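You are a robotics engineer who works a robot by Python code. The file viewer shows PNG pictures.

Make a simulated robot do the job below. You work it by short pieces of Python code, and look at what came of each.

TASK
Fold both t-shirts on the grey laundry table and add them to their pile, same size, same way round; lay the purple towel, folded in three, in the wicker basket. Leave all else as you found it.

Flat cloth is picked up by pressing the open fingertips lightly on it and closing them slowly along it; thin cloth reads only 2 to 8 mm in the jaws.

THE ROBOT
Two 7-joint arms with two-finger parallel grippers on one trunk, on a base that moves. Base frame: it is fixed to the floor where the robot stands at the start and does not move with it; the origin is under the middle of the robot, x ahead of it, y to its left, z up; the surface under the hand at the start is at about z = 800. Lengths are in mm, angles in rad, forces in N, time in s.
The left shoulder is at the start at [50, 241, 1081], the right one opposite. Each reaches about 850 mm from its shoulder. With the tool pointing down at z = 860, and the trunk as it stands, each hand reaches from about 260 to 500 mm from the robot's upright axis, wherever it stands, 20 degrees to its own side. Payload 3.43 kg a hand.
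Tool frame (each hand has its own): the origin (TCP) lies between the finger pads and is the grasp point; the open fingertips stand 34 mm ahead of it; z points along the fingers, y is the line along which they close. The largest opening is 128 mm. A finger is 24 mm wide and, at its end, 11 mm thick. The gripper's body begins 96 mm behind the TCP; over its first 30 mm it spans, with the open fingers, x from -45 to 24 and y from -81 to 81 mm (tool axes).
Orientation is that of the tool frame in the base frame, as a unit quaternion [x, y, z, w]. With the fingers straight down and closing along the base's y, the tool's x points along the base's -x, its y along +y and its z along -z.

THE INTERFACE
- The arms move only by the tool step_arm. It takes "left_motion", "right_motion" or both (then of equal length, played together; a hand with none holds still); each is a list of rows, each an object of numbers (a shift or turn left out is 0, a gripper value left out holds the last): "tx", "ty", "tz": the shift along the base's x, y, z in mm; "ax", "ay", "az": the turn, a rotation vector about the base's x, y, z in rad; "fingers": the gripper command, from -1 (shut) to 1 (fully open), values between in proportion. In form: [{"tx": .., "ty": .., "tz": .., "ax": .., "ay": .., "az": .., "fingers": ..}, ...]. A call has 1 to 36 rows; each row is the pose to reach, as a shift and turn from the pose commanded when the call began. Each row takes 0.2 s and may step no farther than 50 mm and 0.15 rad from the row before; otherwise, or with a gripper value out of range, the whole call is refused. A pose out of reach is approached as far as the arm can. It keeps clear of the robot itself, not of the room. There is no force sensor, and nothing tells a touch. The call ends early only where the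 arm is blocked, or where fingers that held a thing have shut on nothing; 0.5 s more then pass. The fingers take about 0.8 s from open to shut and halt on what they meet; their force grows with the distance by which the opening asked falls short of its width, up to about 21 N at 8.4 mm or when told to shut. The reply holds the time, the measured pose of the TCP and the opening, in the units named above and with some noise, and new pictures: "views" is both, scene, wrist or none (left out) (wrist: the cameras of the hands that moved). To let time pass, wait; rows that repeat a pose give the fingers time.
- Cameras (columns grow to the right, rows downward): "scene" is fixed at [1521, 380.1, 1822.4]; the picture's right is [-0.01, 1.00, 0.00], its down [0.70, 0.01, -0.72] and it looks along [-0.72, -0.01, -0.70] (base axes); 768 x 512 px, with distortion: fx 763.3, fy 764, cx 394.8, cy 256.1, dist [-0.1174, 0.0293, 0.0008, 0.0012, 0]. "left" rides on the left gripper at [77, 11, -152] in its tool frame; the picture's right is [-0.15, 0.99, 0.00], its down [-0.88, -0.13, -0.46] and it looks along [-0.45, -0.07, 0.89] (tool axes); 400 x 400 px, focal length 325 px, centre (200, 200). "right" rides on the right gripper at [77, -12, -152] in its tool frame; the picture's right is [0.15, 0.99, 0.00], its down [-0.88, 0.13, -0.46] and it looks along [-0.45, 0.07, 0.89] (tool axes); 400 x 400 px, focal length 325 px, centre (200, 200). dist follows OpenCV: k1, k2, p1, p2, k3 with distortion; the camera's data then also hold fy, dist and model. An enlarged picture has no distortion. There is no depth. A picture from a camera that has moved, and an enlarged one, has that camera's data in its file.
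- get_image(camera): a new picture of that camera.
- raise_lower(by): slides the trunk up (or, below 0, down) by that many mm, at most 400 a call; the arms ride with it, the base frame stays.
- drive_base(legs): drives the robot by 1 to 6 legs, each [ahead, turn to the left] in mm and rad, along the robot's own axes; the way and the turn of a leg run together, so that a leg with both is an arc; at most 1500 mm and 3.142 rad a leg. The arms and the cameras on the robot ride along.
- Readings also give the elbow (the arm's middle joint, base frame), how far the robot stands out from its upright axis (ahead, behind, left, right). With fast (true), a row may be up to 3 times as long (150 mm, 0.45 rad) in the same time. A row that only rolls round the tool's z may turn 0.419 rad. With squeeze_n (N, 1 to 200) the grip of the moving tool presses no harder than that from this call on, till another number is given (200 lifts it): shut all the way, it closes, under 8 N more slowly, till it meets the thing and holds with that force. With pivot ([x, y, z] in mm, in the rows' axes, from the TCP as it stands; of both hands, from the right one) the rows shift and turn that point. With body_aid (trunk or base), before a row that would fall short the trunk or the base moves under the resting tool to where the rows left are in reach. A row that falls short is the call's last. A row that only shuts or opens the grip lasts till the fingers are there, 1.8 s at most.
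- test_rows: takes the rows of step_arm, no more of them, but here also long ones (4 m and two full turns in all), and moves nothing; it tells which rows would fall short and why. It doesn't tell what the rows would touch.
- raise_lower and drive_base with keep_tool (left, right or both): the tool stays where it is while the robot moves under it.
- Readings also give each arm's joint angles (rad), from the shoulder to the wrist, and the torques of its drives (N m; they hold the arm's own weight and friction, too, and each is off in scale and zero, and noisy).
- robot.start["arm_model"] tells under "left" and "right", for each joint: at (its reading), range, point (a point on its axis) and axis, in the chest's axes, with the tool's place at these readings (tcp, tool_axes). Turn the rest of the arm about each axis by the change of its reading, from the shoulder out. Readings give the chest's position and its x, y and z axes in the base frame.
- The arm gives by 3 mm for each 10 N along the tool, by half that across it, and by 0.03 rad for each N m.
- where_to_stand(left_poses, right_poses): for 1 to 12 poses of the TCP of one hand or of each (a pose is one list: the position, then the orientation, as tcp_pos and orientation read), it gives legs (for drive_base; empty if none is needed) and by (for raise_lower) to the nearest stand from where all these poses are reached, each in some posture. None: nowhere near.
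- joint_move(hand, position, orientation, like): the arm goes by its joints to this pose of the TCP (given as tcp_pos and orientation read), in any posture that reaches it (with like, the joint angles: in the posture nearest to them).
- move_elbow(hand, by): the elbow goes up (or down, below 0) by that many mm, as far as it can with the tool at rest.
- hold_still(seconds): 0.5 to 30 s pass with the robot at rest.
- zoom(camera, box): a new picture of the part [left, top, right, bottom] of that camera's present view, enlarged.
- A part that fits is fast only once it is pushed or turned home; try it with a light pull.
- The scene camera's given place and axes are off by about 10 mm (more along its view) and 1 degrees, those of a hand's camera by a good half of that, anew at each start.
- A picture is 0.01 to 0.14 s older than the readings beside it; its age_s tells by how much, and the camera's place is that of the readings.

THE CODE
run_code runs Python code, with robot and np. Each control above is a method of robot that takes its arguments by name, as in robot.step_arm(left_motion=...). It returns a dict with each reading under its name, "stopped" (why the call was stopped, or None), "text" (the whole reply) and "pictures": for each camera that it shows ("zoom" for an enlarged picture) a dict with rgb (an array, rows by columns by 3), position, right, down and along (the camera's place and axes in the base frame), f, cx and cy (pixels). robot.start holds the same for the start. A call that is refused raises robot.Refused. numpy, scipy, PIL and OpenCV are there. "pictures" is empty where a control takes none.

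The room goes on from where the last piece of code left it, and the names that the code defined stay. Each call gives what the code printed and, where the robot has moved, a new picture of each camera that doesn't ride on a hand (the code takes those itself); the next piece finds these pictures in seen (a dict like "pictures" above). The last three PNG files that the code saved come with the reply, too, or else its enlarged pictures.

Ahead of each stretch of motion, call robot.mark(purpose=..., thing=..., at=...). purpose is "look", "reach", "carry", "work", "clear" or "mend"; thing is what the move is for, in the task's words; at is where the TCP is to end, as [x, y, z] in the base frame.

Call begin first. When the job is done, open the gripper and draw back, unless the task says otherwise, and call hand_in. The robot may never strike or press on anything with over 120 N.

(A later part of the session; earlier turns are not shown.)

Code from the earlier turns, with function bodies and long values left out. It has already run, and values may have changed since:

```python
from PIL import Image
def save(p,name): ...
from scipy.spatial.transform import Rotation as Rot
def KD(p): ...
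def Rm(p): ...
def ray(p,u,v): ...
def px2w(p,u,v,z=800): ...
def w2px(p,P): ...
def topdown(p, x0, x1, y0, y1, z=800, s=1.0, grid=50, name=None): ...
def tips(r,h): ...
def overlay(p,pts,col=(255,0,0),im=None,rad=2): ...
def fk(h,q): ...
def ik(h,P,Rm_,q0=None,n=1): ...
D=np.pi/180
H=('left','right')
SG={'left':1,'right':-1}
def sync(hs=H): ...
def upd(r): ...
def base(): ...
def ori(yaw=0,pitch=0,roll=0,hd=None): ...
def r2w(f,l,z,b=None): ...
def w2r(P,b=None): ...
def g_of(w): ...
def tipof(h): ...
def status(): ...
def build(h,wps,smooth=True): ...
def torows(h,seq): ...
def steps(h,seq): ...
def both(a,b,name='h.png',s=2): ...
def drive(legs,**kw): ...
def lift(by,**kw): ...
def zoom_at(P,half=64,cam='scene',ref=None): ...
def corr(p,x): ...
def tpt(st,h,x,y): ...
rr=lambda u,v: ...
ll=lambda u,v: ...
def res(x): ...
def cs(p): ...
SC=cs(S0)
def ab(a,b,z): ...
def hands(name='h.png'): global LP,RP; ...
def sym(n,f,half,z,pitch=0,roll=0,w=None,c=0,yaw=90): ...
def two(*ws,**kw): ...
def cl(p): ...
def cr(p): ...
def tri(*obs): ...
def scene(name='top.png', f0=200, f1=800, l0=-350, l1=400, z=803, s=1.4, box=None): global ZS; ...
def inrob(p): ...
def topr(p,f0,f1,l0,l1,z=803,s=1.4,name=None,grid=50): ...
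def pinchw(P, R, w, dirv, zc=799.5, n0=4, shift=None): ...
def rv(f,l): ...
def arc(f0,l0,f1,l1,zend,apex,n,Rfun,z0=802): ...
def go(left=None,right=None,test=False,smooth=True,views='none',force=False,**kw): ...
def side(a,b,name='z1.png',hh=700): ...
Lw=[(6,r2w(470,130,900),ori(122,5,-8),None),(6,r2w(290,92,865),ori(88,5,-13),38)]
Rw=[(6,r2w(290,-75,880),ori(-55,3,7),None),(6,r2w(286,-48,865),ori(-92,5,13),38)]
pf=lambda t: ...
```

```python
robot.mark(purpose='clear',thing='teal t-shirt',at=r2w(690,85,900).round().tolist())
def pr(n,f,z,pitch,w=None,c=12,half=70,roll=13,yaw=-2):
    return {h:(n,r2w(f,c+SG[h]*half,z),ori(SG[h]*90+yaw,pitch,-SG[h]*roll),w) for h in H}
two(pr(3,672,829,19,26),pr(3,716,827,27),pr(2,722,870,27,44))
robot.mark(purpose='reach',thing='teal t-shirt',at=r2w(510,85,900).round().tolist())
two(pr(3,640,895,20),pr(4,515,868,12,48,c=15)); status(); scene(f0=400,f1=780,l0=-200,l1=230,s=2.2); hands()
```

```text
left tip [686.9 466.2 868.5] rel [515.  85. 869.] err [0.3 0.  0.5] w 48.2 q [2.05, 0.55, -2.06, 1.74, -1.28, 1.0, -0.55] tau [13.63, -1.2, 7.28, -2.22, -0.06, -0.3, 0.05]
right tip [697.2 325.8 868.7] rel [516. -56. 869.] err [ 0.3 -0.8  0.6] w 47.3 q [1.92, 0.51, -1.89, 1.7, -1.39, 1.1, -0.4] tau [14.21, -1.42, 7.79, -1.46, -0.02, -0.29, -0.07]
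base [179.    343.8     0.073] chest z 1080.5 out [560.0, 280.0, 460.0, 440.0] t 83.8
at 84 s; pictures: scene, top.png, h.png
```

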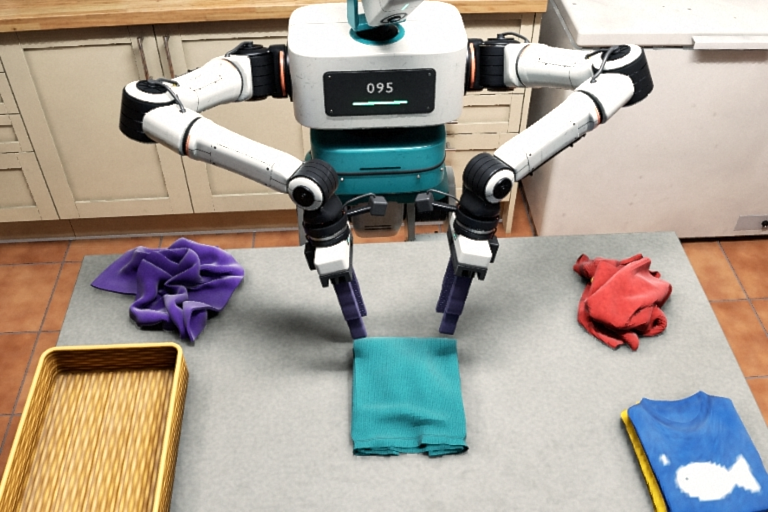

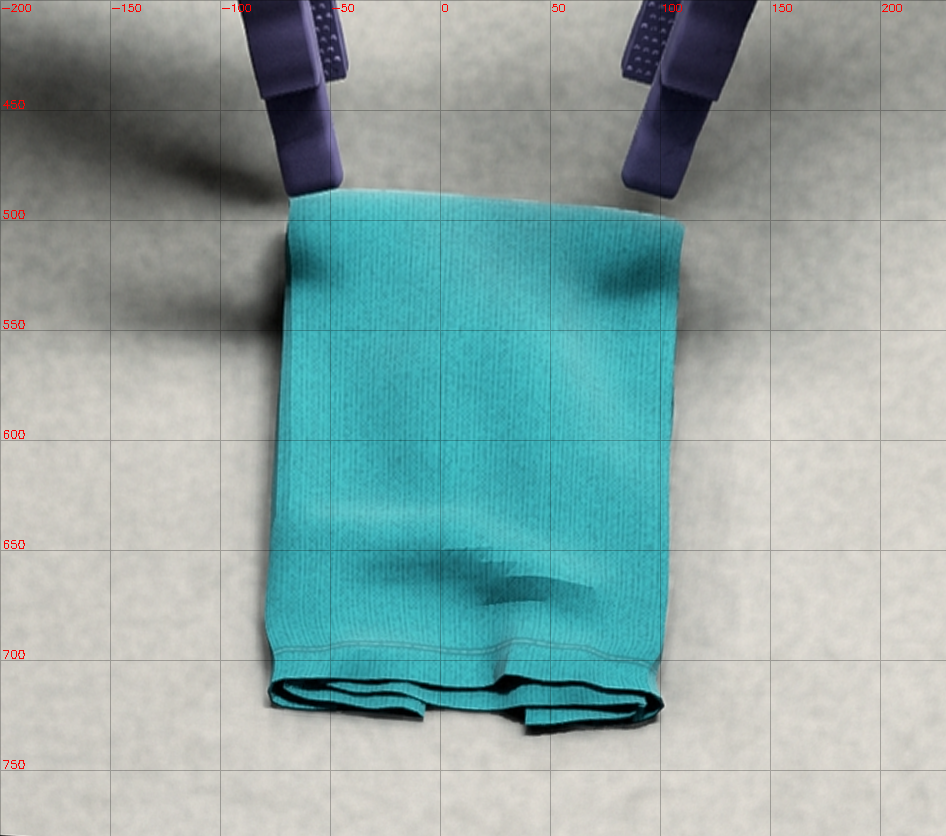

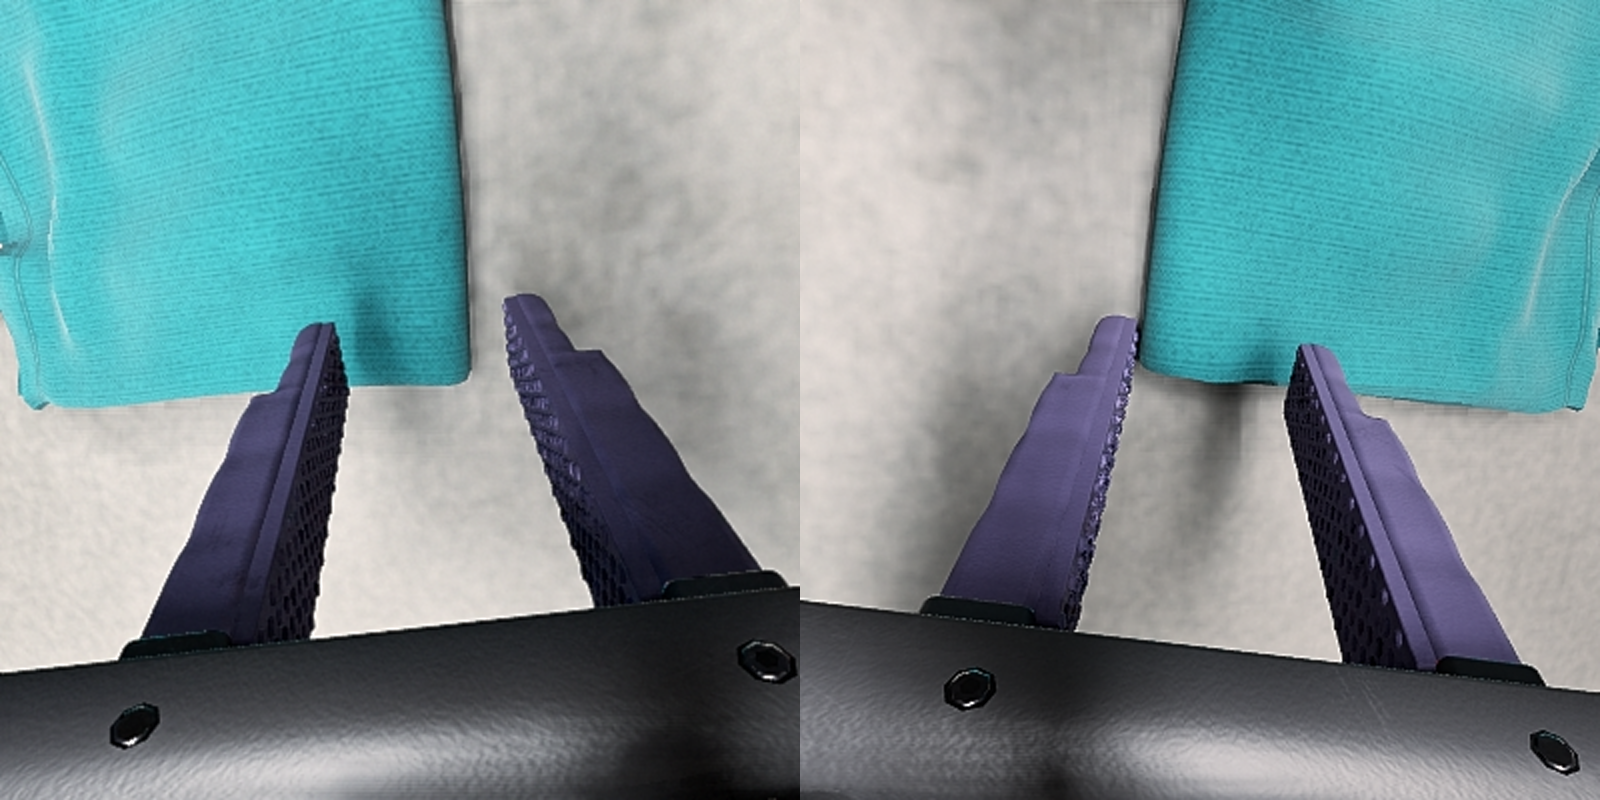

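```python
eL=w2r(px2w(cl(LP),*ll(468,320),809)); eR=w2r(px2w(cr(RP),*rr(1143,315),809)); print(eL,eR)
print(w2r(px2w(cl(LP),*ll(465,380),809)),w2r(px2w(cr(RP),*rr(1145,370),809)))
zbody=cs(robot.zoom(camera='scene',box=[270,90,510,250])['pictures']['zoom']); save(zbody,'z1.png'); zbody_r=inrob(zbody)
robot.mark(purpose='reach',thing='teal t-shirt',at=r2w(505,90,840).round().tolist())
def pin(P,R,w,d,z0,z1,n0=3):
    P=np.array(P); return [(n0,np.r_[P[:2],z0+16],R,w),(2,np.r_[P[:2],z0],None,None),(1,None,None,None),(7,np.r_[P[:2]+d[:2],z1],None,0),(2,None,None,None)]
go(left=pin(r2w(eL[0]+19,87,0),ori(87,12,-13),44,rv(-13,0),807,808.5),right=pin(r2w(eR[0]+19,-46,0),ori(-93,12,13),44,rv(-13,0),807,808.5),smooth=False); status(); hands()
```

```text
[510.6080425   86.36862717 809.        ] [502.31598501 -48.38984184 809.        ]
[515.24601174 109.42143298 809.        ] [505.03199724 -69.67771633 809.        ]
left tip [688.5 468.3 809.6] rel [517.  87. 810.] err [0.4 0.1 1. ] w 7.8 q [1.94, 0.54, -2.11, 1.74, -1.39, 0.9, -0.53] tau [12.57, -0.58, 5.85, -1.19, 0.05, 0.09, 0.05]
right tip [689.5 335.3 809.8] rel [509. -46. 810.] err [0.2 0.2 1.3] w 8.1 q [1.84, 0.47, -1.96, 1.72, -1.48, 0.99, -0.32] tau [13.12, -0.48, 6.25, -0.7, 0.14, 0.08, -0.09]
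base [179.    343.8     0.073] chest z 1081.5 out [560.0, 280.0, 460.0, 430.0] t 86.8
at 87 s; pictures: scene, z1.png, h.png
```

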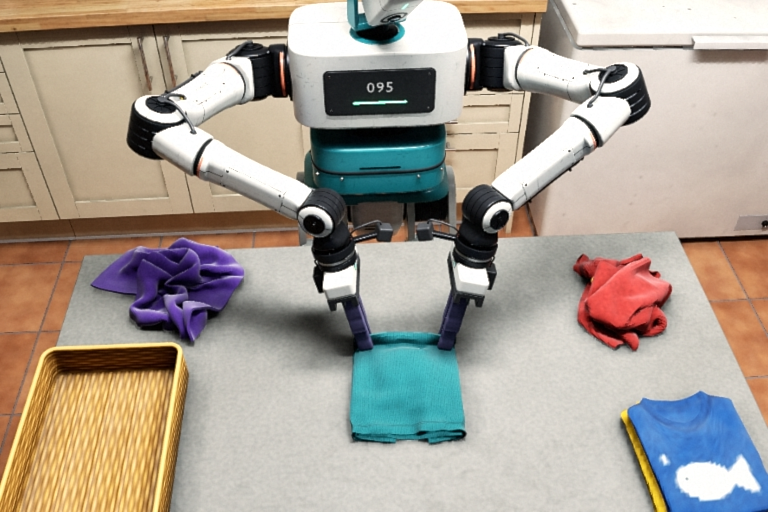

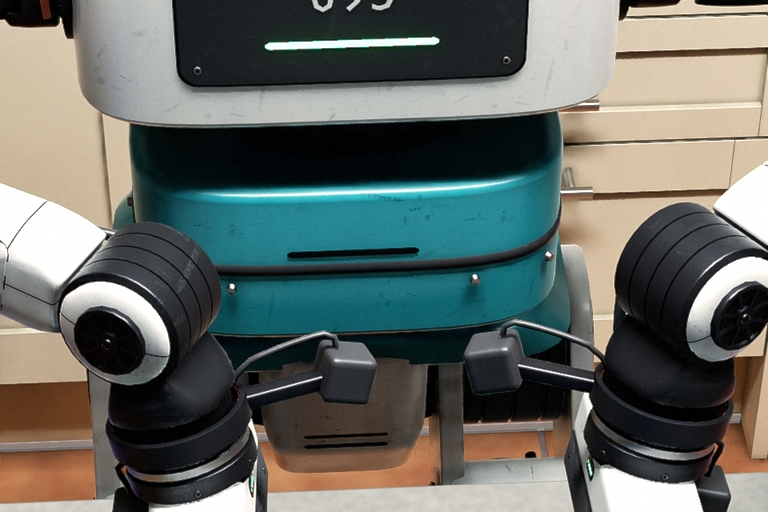

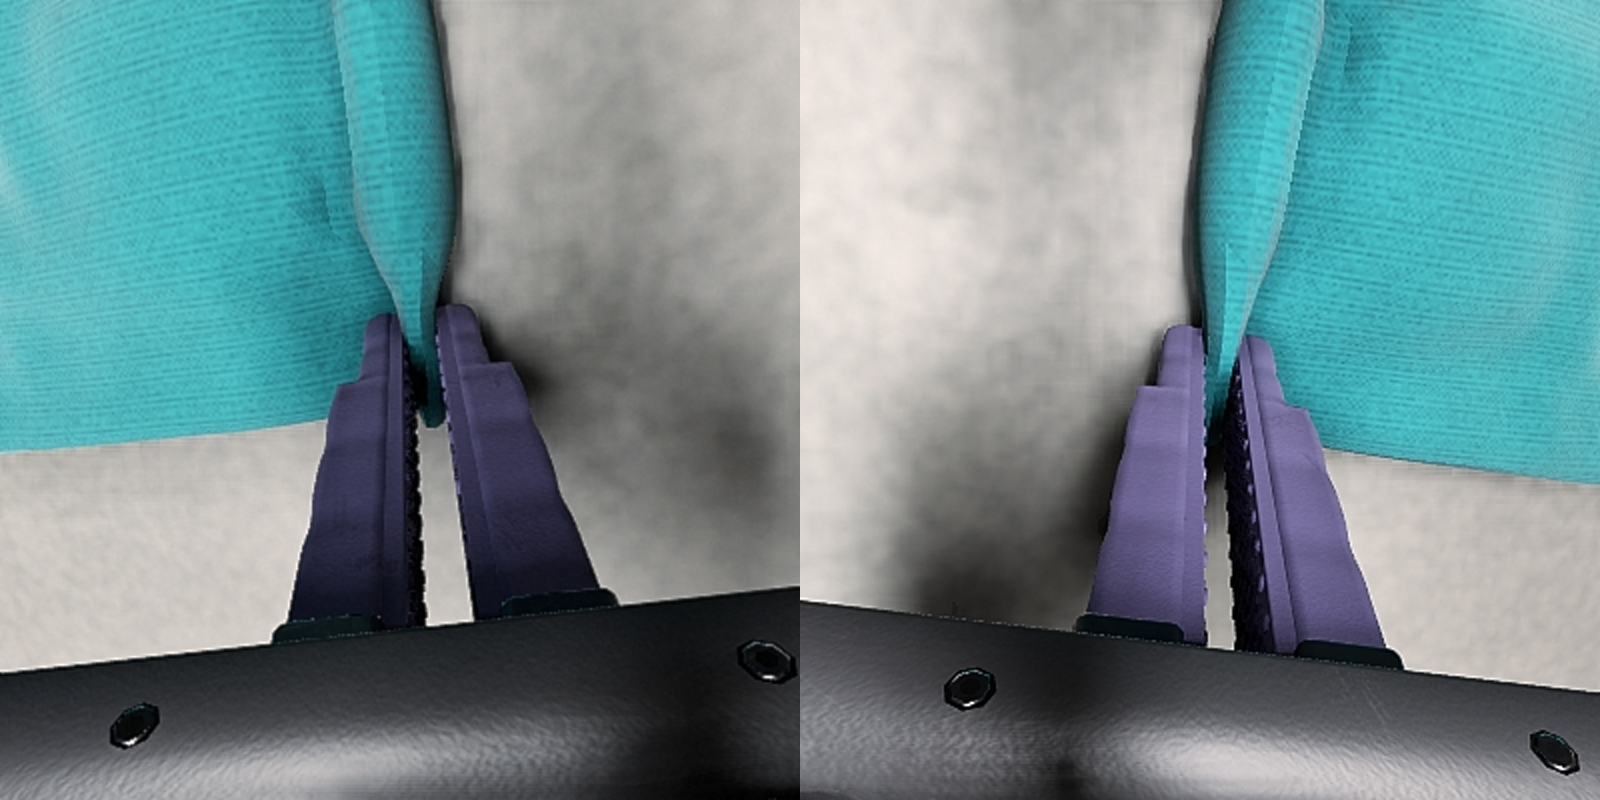

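```python
robot.mark(purpose='carry',thing='teal t-shirt',at=r2w(540,87,1140).round().tolist())
two(pr(4,535,900,10,c=20,half=66.7,yaw=-3),pr(5,560,1060,12,c=20,half=66.7,yaw=-1),pr(2,545,1110,15,c=20,half=66.7,yaw=0)); status()
zo=cs(robot.zoom(camera='scene',box=[140,60,380,260])['pictures']['zoom'])
b0=np.array([0.8,0.7,-0.002]); q=dict(zo); q['position']=w2r(zo['position'],b0)
for k in ('right','down','along'): q[k]=Rot.from_euler('z',-b0[2]).apply(zo[k])
print('screw',tri((q,(377,179)),(zbody_r,(476,280))),tri((q,(437,165)),(zbody_r,(549,257))),'slot',tri((q,(330,154)),(zbody_r,(418,250))),'vent',tri((q,(377,307)),(zbody_r,(387,433))),'notch',tri((q,(385,251)),(zbody_r,(405,363))))
z=robot.zoom(camera='scene',box=[280,130,520,330])['pictures']['zoom']; save(z,'z1.png'); hands()
```

```text
left tip [ 716.6  470.2 1110.2] rel [ 545.   87. 1110.] err [0.4 0.1 0.2] w 7.7 q [2.3, 0.4, -1.83, 1.22, -0.99, 1.5, -0.78] tau [13.69, -0.36, 5.76, -3.61, -0.22, -0.35, 0.06]
right tip [ 726.8  336.7 1110. ] rel [ 546.  -47. 1110.] err [ 0.8 -0.2  0. ] w 8.1 q [2.2, 0.31, -1.66, 1.16, -1.11, 1.56, -0.7] tau [14.36, -0.13, 6.21, -2.37, -0.16, -0.33, -0.03]
base [179.    343.8     0.073] chest z 1081.2 out [580.0, 280.0, 420.0, 380.0] t 89.6
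screw (array([140.28905012,  77.87023483, 881.00033133]), [np.float64(0.2), np.float64(0.2)]) (array([118.21109517, 127.24006673, 880.4249236 ]), [np.float64(0.2), np.float64(0.2)]) slot (array([139.97975612,  40.63586562, 906.25521077]), [np.float64(0.3), np.float64(0.3)]) vent (array([  9.96498457,  31.12873574, 638.1786569 ]), [np.float64(0.3), np.float64(0.3)]) notch (array([  1.38022194,  44.9530116 , 699.59756352]), [np.float64(1.1), np.float64(1.1)])
at 90 s; pictures: scene, z1.png, h.png
```

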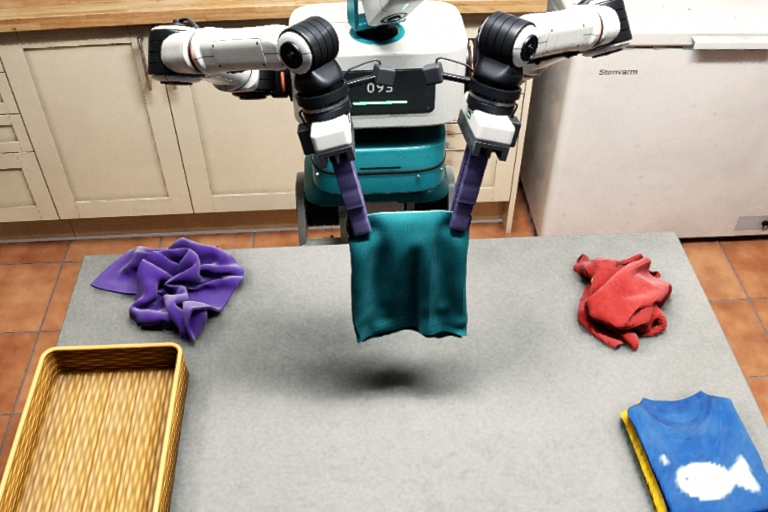

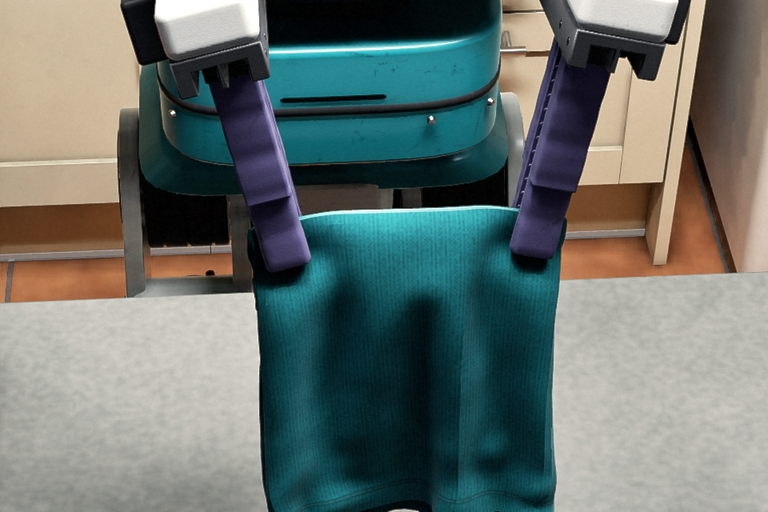

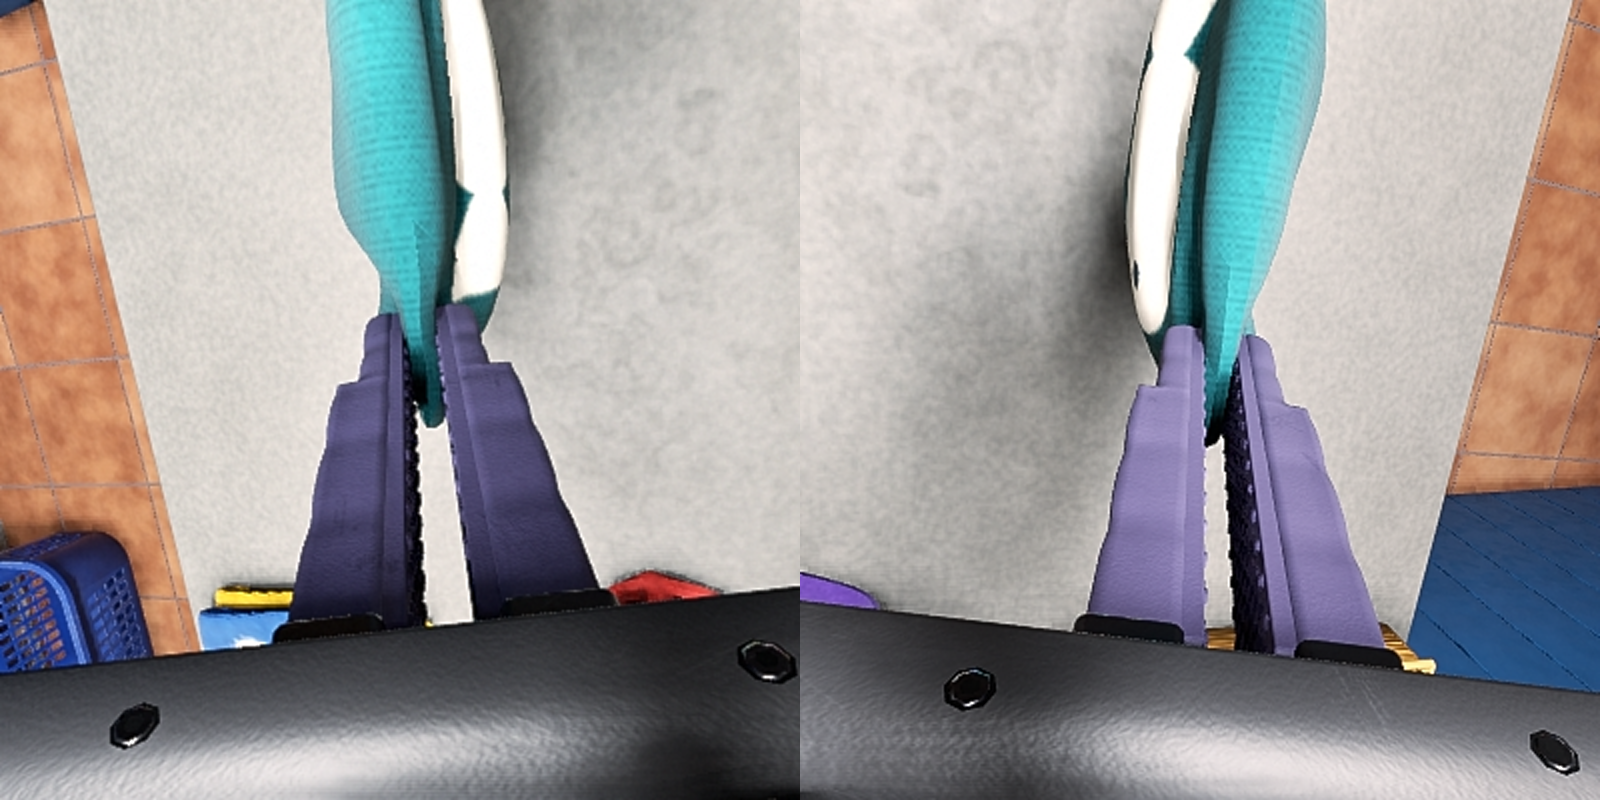

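```python
def route(x,y,hd,last=70,back=False):
    b=base(); wx,wy=x-last*np.cos(hd),y-last*np.sin(hd)
    th=np.arctan2(wy-b[1],wx-b[0]); d=np.hypot(wx-b[0],wy-b[1])
    if back: th=(th+2*np.pi)%(2*np.pi)-np.pi; d=-d
    legs=[[0,th-b[2]],[d,0],[0,hd-th]]+([[last,0]] if last else [])
    return legs
lg=route(238,662,0.148); print(np.round(lg,3))
robot.mark(purpose='carry',thing='teal t-shirt',at=[765,828,1140])
drive(lg); status(); hands()
PILE=dict(cM=np.array([813.6,784.7]),cP=np.array([802.3,884.3]),fM=np.array([1028,782.]),fP=np.array([1014,949.]),sM=np.array([846.8,748.1]),sP=np.array([822.9,927.4]))
print({k:w2r(np.r_[v,835])[:2].round() for k,v in PILE.items()})
```

```text
[[  0.      1.531]
 [308.048   0.   ]
 [  0.     -1.456]
 [ 70.      0.   ]]
STOPPED stopped in leg 4: the robot was blocked (the scanner: something stands in the base's way); the commanded pose is now the measured one
left tip [ 730.6  851.9 1110.2] rel [ 545.   90. 1110.] err [0. 0. 0.] w 7.4 q [2.3, 0.4, -1.83, 1.22, -0.99, 1.5, -0.78] tau [13.88, -0.2, 5.85, -3.26, -0.18, -0.39, 0.04]
right tip [ 754.4  720.4 1110.1] rel [ 546.  -44. 1110.] err [0. 0. 0.] w 7.5 q [2.2, 0.31, -1.66, 1.16, -1.11, 1.56, -0.7] tau [14.72, 0.04, 6.29, -2.51, -0.13, -0.36, 0.02]
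base [209.7   667.      0.178] chest z 1081.2 out [580.0, 280.0, 420.0, 380.0] t 102.8
{'cM': array([615.,   9.]), 'cP': array([622., 109.]), 'fM': array([826., -32.]), 'fP': array([842., 135.]), 'sM': array([641., -33.]), 'sP': array([650., 148.])}
at 103 s; pictures: scene, h.png
```

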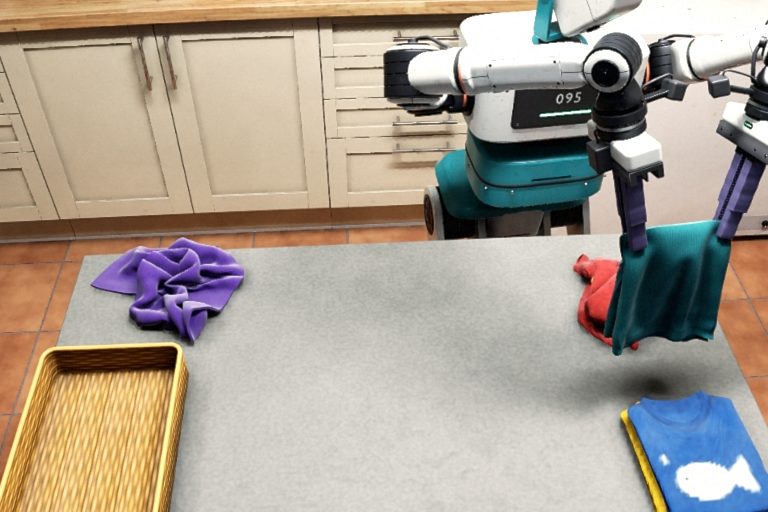

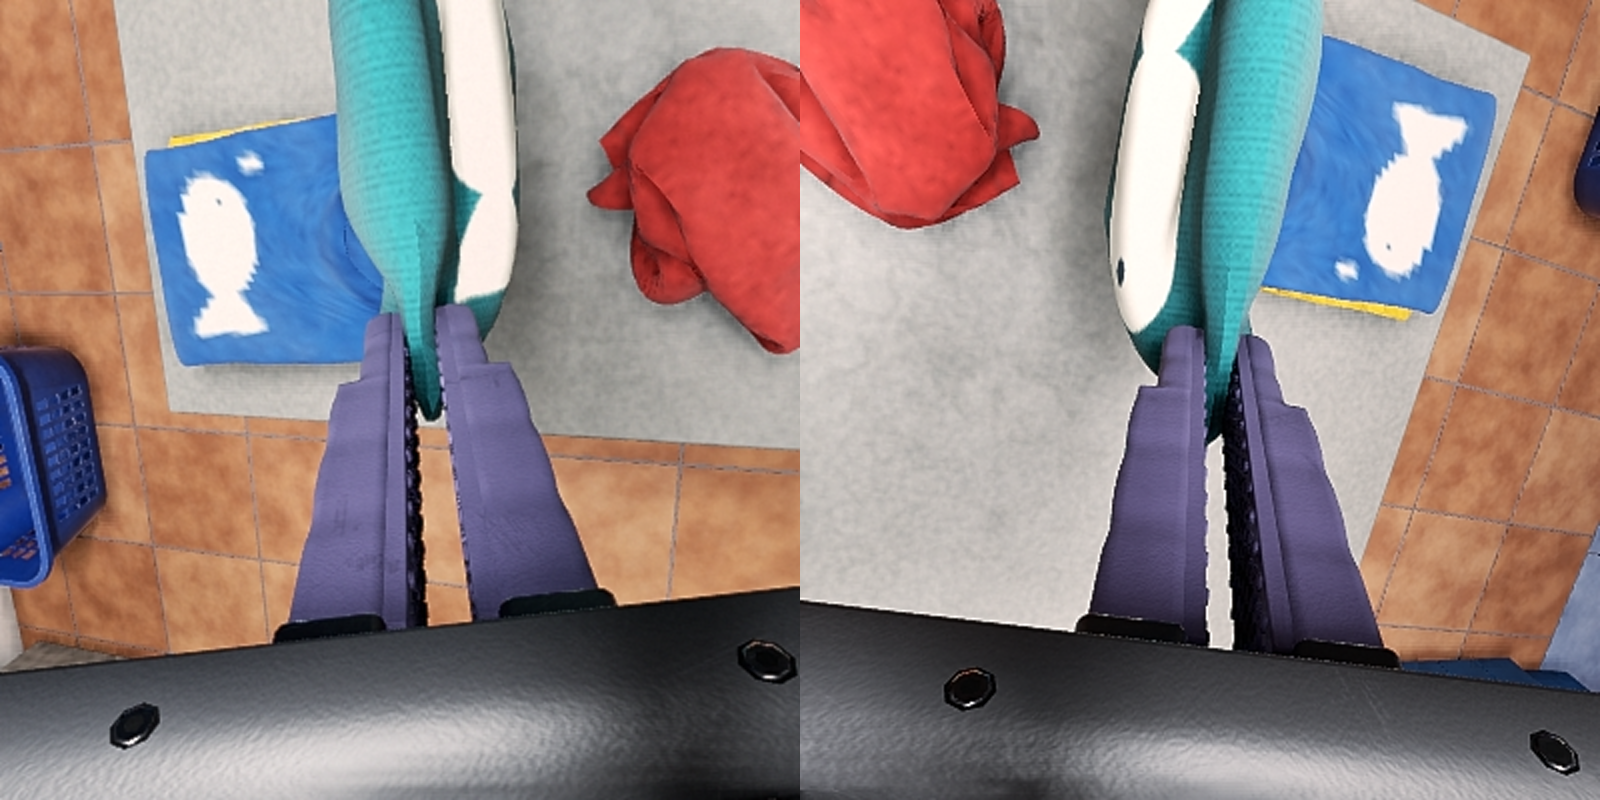

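```python
zh=zoom_at(r2w(548,20,1000),110,ref=SC); save(zh,'z1.png')
zq=inrob(cs(zh))
def atf(p,u,v,f):
    r=ray(p,u,v); o=np.array(p['position']); return o+r*(f-o[0])/r[0]
for uv in ((619,355),(660,343),(712,340)): print(atf(inrob(SC),*uv,548).round())
PC=(PILE['cM']+PILE['cP'])/2; PF=(PILE['fM']+PILE['fP'])/2
pa=np.array([np.cos(6.3*D),np.sin(6.3*D)]); pb=np.array([-pa[1],pa[0]])
mid=((PILE['sM']+PILE['sP'])/2+PF)/2; PO=PC+pb*((mid-PC)@pb)   # collar end of the pile, on its centre line
print(PO,(PF-PO)@pa,(PF-PO)@pb)
def pl(n,a,z,pitch,w=None,half=66.7,roll=13,b=0):
    return {h:(n,np.r_[PO+a*pa+(b+SG[h]*half)*pb,z],ori(SG[h]*90,pitch,-SG[h]*roll,hd=6.3*D),w) for h in H}
for p1,p2 in ((40,50),(42,52),(44,55)):
    two(pl(4,-8,1062,15),pl(3,22,1025,16),pl(3,72,985,20),pl(3,128,932,30),pl(4,186,868,p1),pl(3,215,872,p2),test=True)
```

```text
[548. -14. 859.]
[548.  55. 875.]
[548. 155. 861.]
[807.52684174 838.33291958] 215.16514520354846 3.5776872521415743
TEST n 20 every row is in reach
TEST n 20 every row is in reach
TEST n 20 every row is in reach
at 106 s; pictures: scene, z1.png
```

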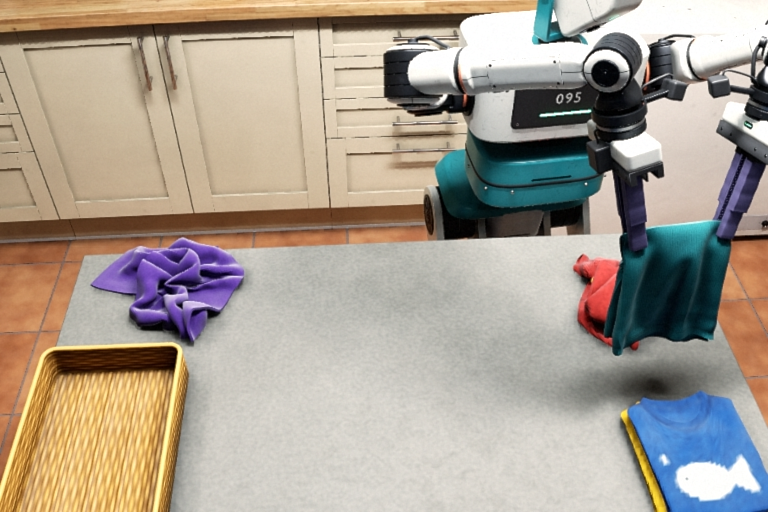

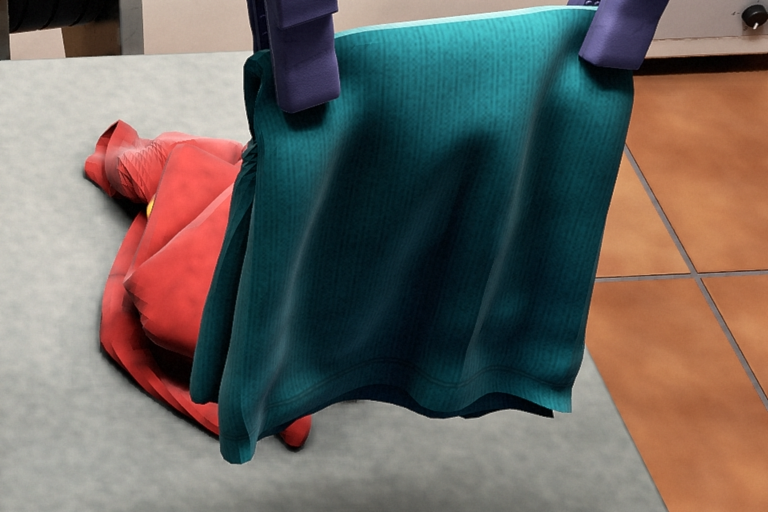

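```python
robot.mark(purpose='carry',thing='teal t-shirt',at=[975,925,895])
two(pl(4,-42,1060,8),pl(3,-30,1020,8),pl(3,20,1004,12),pl(3,72,980,20)); status()
def zpile(name='z1.png'):
    global ZP
    ZP=cs(robot.zoom(camera='scene',box=[528,352,768,512])['pictures']['zoom']); save(ZP,name)
zpile(); hands()
```

```text
left tip [871.9 913.4 979.8] rel [695. 125. 980.] err [ 0.2  0.9 -0.1] w 7.3 q [1.92, 0.25, -1.84, 0.72, -1.12, 1.31, -1.24] tau [17.68, -0.25, 5.11, -2.24, -0.08, -0.56, 0.02]
right tip [886.1 780.2 979.5] rel [686.  -8. 979.] err [-0.4  0.3 -0.5] w 7.5 q [1.9, 0.02, -1.76, 0.67, -1.28, 1.31, -0.9] tau [18.56, 1.38, 4.78, -1.54, -0.25, -0.56, 0.03]
base [209.7   667.      0.178] chest z 1081.2 out [720.0, 280.0, 370.0, 300.0] t 108.9
at 109 s; pictures: scene, z1.png, h.png
```

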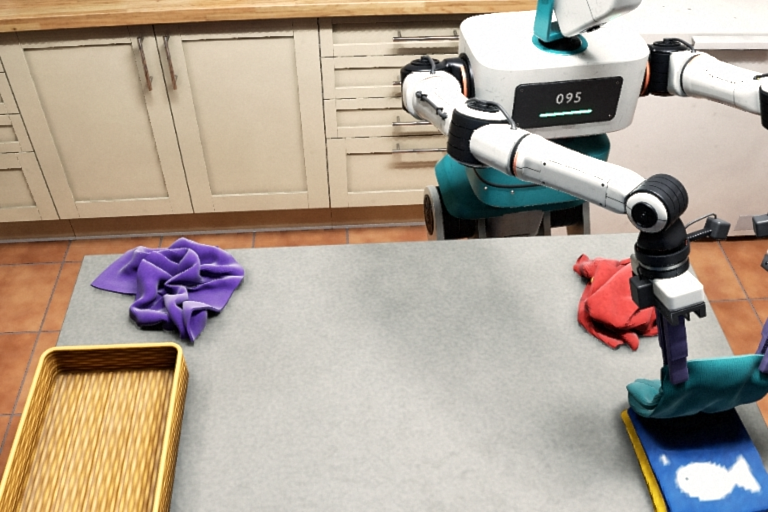

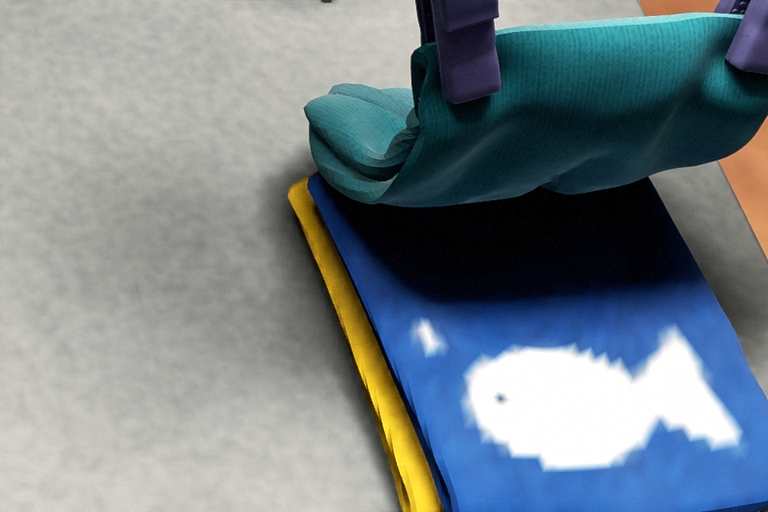

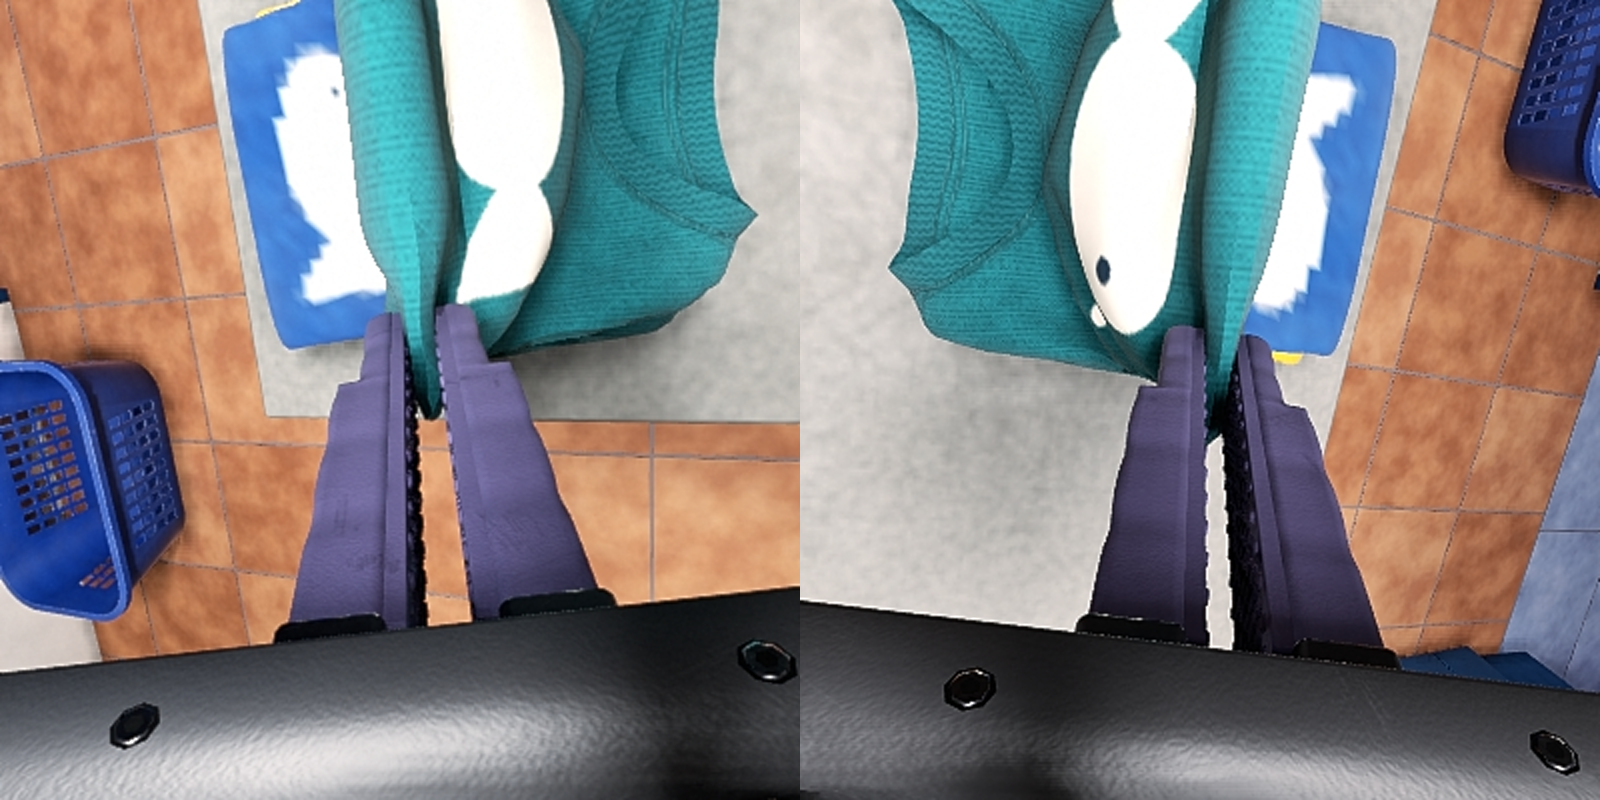

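```python
two(pl(3,132,935,30),pl(4,186,868,40)); status(); zpile(); hands()
def pco(P): return np.r_[(P[:2]-PO)@pa,(P[:2]-PO)@pb,P[2]].round(1)
```

```text
left tip [984.2 924.5 868.6] rel [808. 116. 869.] err [-0.9 -0.5  0.6] w 7.3 q [1.62, 0.16, -1.84, 0.52, -1.26, 0.76, -1.4] tau [18.93, 0.51, 3.94, -1.79, -0.17, -0.73, 0.04]
right tip [999.3 792.1 867.7] rel [799. -17. 868.] err [-0.3 -0.3 -0.2] w 7.5 q [1.61, -0.09, -1.86, 0.43, -1.49, 0.79, -1.0] tau [18.68, -0.52, 3.85, -1.87, -0.29, -0.59, -0.06]
base [209.7   667.      0.178] chest z 1081.2 out [820.0, 280.0, 340.0, 300.0] t 111.9
at 112 s; pictures: scene, z1.png, h.png
```

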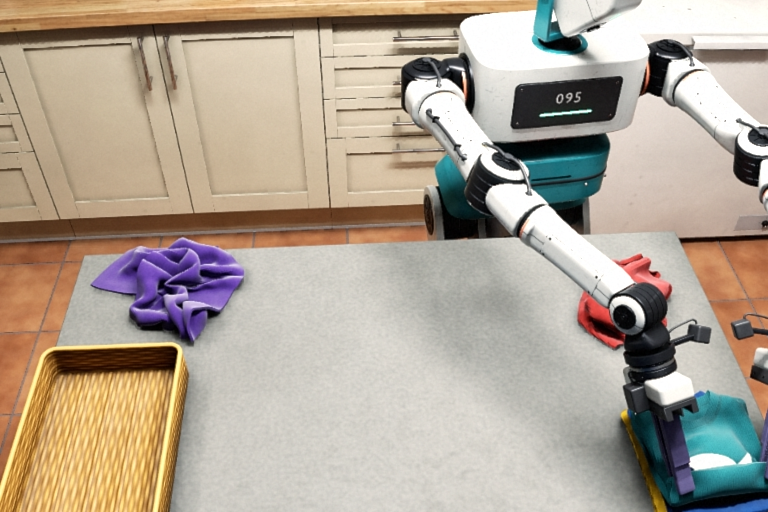

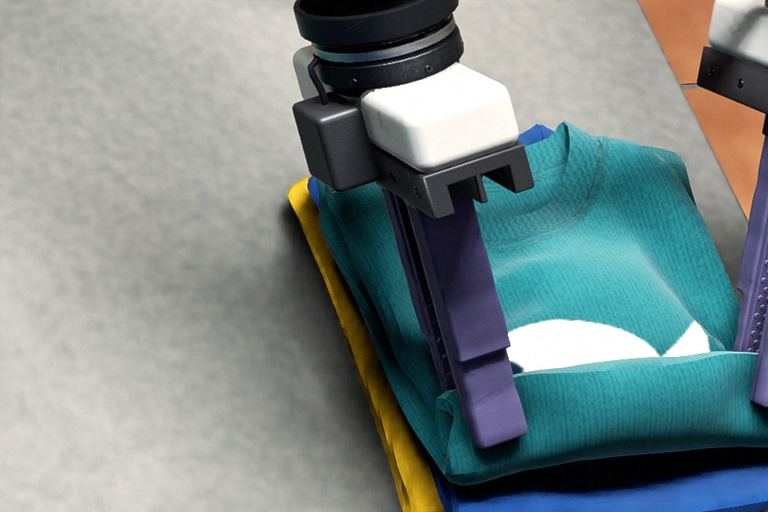

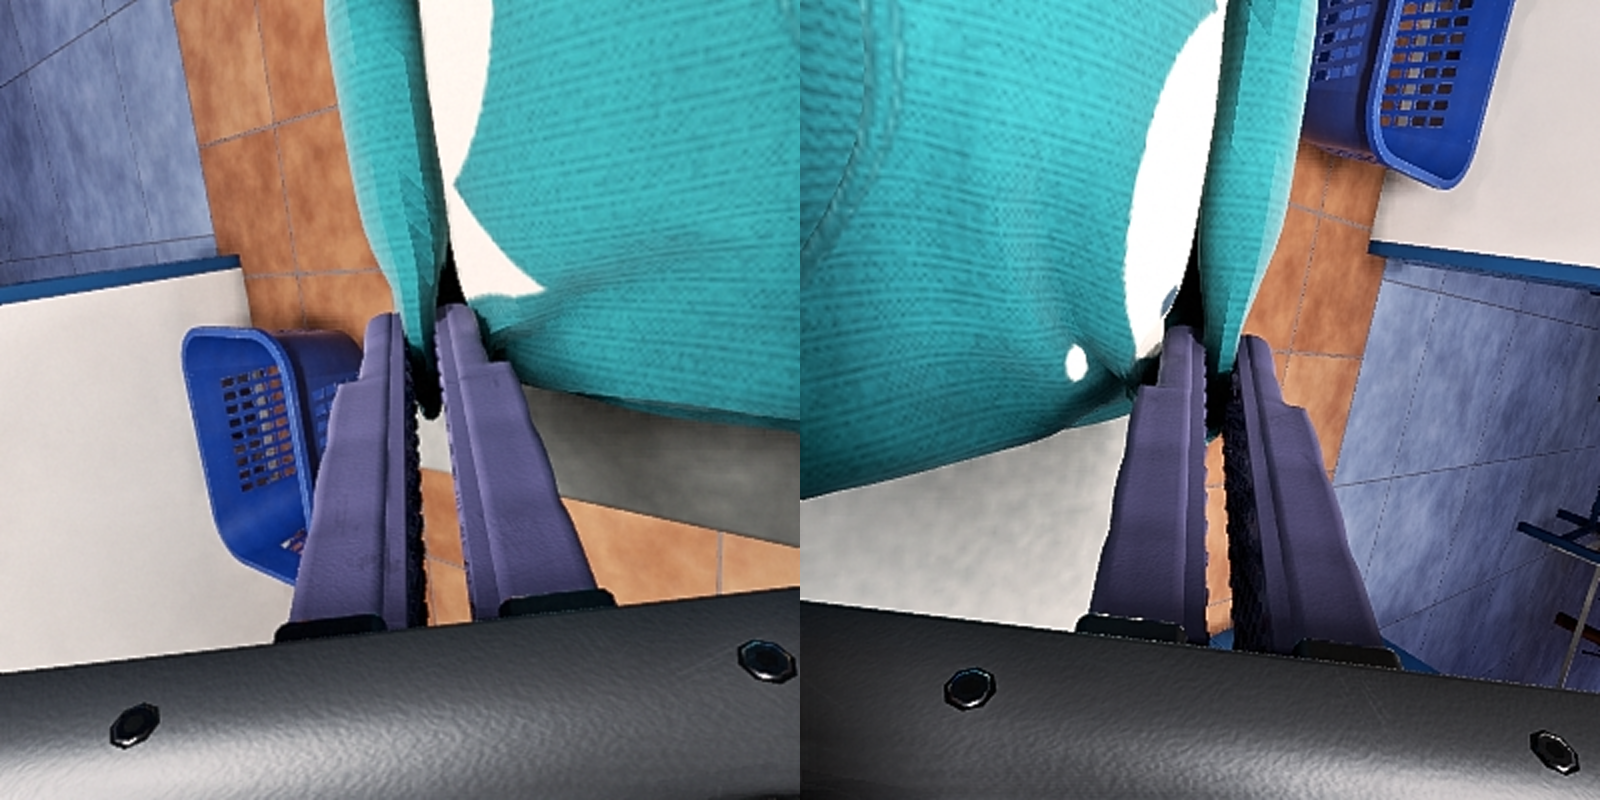

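```python
print([pco(px2w(ZP,565,122,z)) for z in (840,850)])
robot.mark(purpose='clear',thing='teal t-shirt',at=np.r_[PO+60*pa+67*pb,1020].round().tolist())
two(pl(3,194,876,41,30),pl(3,208,893,47,34),pl(3,190,945,42,50,half=75),pl(5,60,990,20,60,half=90)); status(); zpile(); hands()
```

```text
[array([  7.5,  52.5, 840. ]), array([ 14.1,  46.5, 850. ])]
left tip [856.8 934.7 989.9] rel [684. 149. 990.] err [-0.5  0.3 -0.1] w 58.2 q [1.96, 0.34, -1.87, 0.84, -1.11, 1.3, -1.23] tau [17.34, -0.92, 5.23, -2.0, 0.02, -0.51, 0.12]
right tip [877.3 755.5 989.8] rel [673. -31. 990.] err [ 0.3  0.1 -0.2] w 61.0 q [1.94, 0.13, -1.78, 0.84, -1.26, 1.3, -0.85] tau [17.29, -0.1, 5.8, -2.01, -0.1, -0.45, 0.0]
base [209.7   667.      0.178] chest z 1081.4 out [730.0, 280.0, 400.0, 330.0] t 116.6
at 117 s; pictures: scene, z1.png, h.png
```

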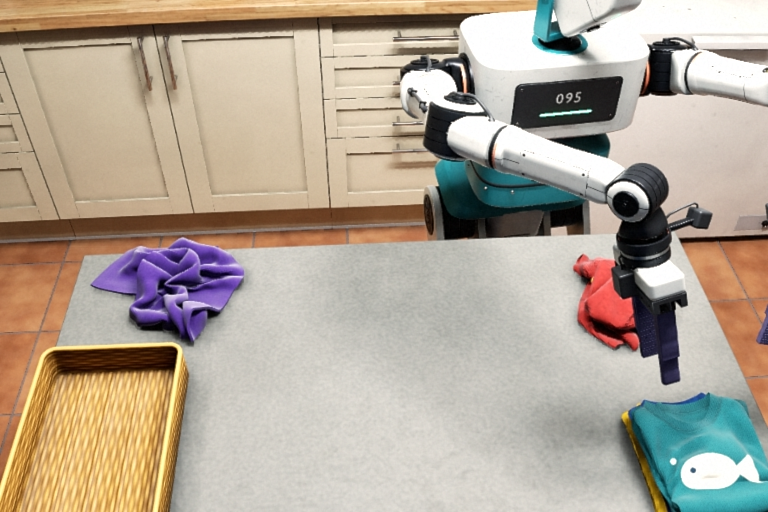

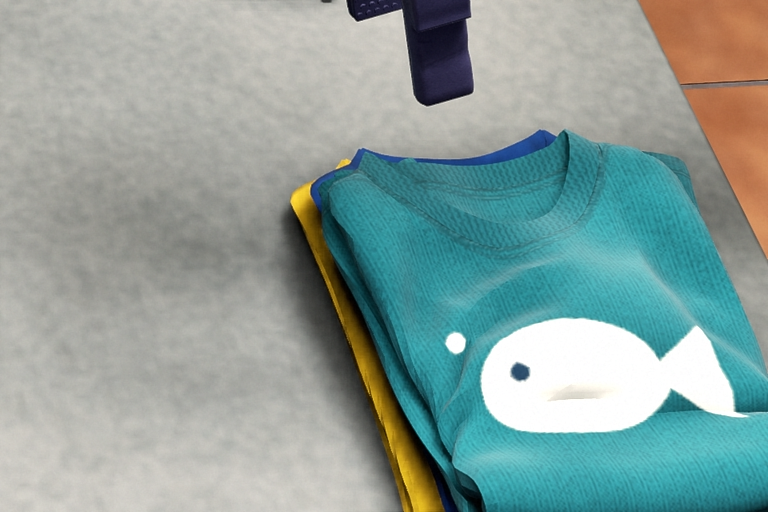

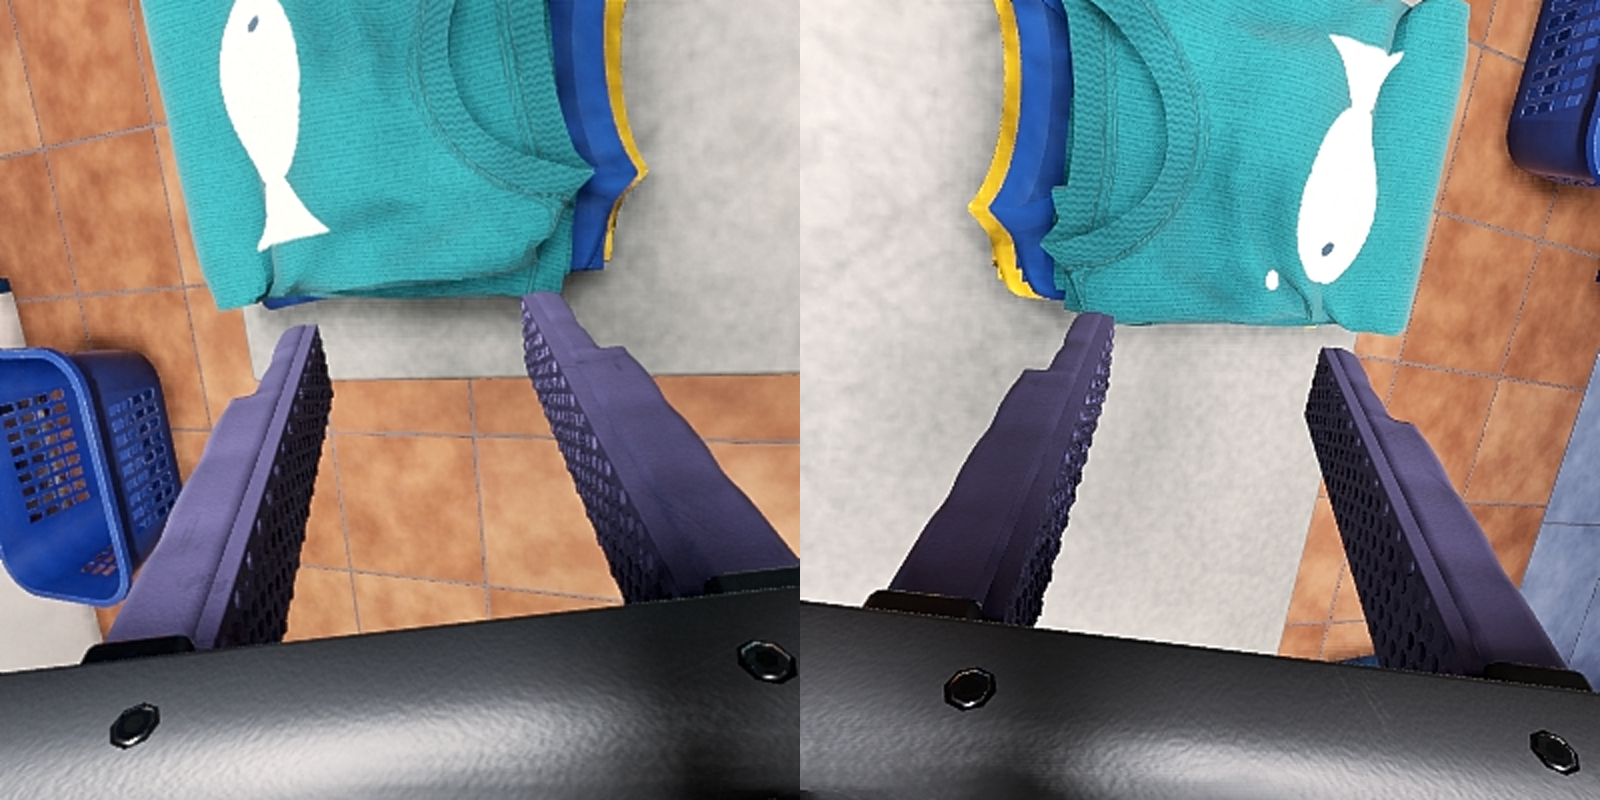

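```python
A,B=cl(LP),cr(RP)
for n,obs in dict(eye=[(A,ll(253,24)),(B,rr(1327,249)),(ZP,(520,372))],tail1=[(A,ll(329,232)),(B,rr(1331,36)),(ZP,(697,326))],tail2=[(A,ll(258,251)),(B,rr(1403,51)),(ZP,(748,416))],colP=[(A,ll(595,173)),(ZP,(565,130))],colM=[(B,rr(1041,243)),(ZP,(357,166))],foldP=[(A,ll(218,308)),(B,rr(1467,3))],bub=[(B,rr(1272,280)),(ZP,(456,343))]).items():
    P,e=tri(*obs); print(n,pco(P),e)
for z in (850,860,870): print(z,pco(px2w(B,*rr(1400,335),z)),pco(px2w(A,*ll(218,308),z)),pco(px2w(A,*ll(142,2),z)),pco(px2w(B,*rr(1440,170),z)))
def inpile(p):
    q=dict(p); Rz=Rot.from_euler('z',-6.3*D); q['position']=Rz.apply(np.array(p['position'])-np.r_[PO,0])
    for k in ('right','down','along'): q[k]=Rz.apply(p[k])
    return q
Image.fromarray(np.hstack([topdown(inpile(p),-40,290,-130,130,z=852,s=2.2,grid=25) for p in (B,A,ZP)])).save('top.png')
```

```text
eye [164.  -47.1 875.6] [np.float64(0.6), np.float64(0.4), np.float64(0.3)]
tail1 [146.6  49.2 869.3] [np.float64(1.0), np.float64(0.7), np.float64(0.5)]
tail2 [191.6  53.6 865.7] [np.float64(1.0), np.float64(0.7), np.float64(0.3)]
colP [ 20.4  43.1 852.1] [np.float64(0.0), np.float64(0.0)]
colM [ 26.5 -67.1 845. ] [np.float64(1.4), np.float64(1.4)]
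foldP [218.8  80.6 872.8] [np.float64(1.4), np.float64(1.4)]
bub [140.9 -66.6 866.1] [np.float64(0.2), np.float64(0.2)]
850 [242. -89. 850.] [238.6  82.4 850. ] [245.1 -82.7 850. ] [243.2   6.6 850. ]
860 [233.7 -87.8 860. ] [230.7  81.6 860. ] [237.  -78.3 860. ] [234.8   4.7 860. ]
870 [225.4 -86.7 870. ] [222.9  80.8 870. ] [228.9 -73.8 870. ] [226.5   2.8 870. ]
at 117 s; pictures: top.png
```

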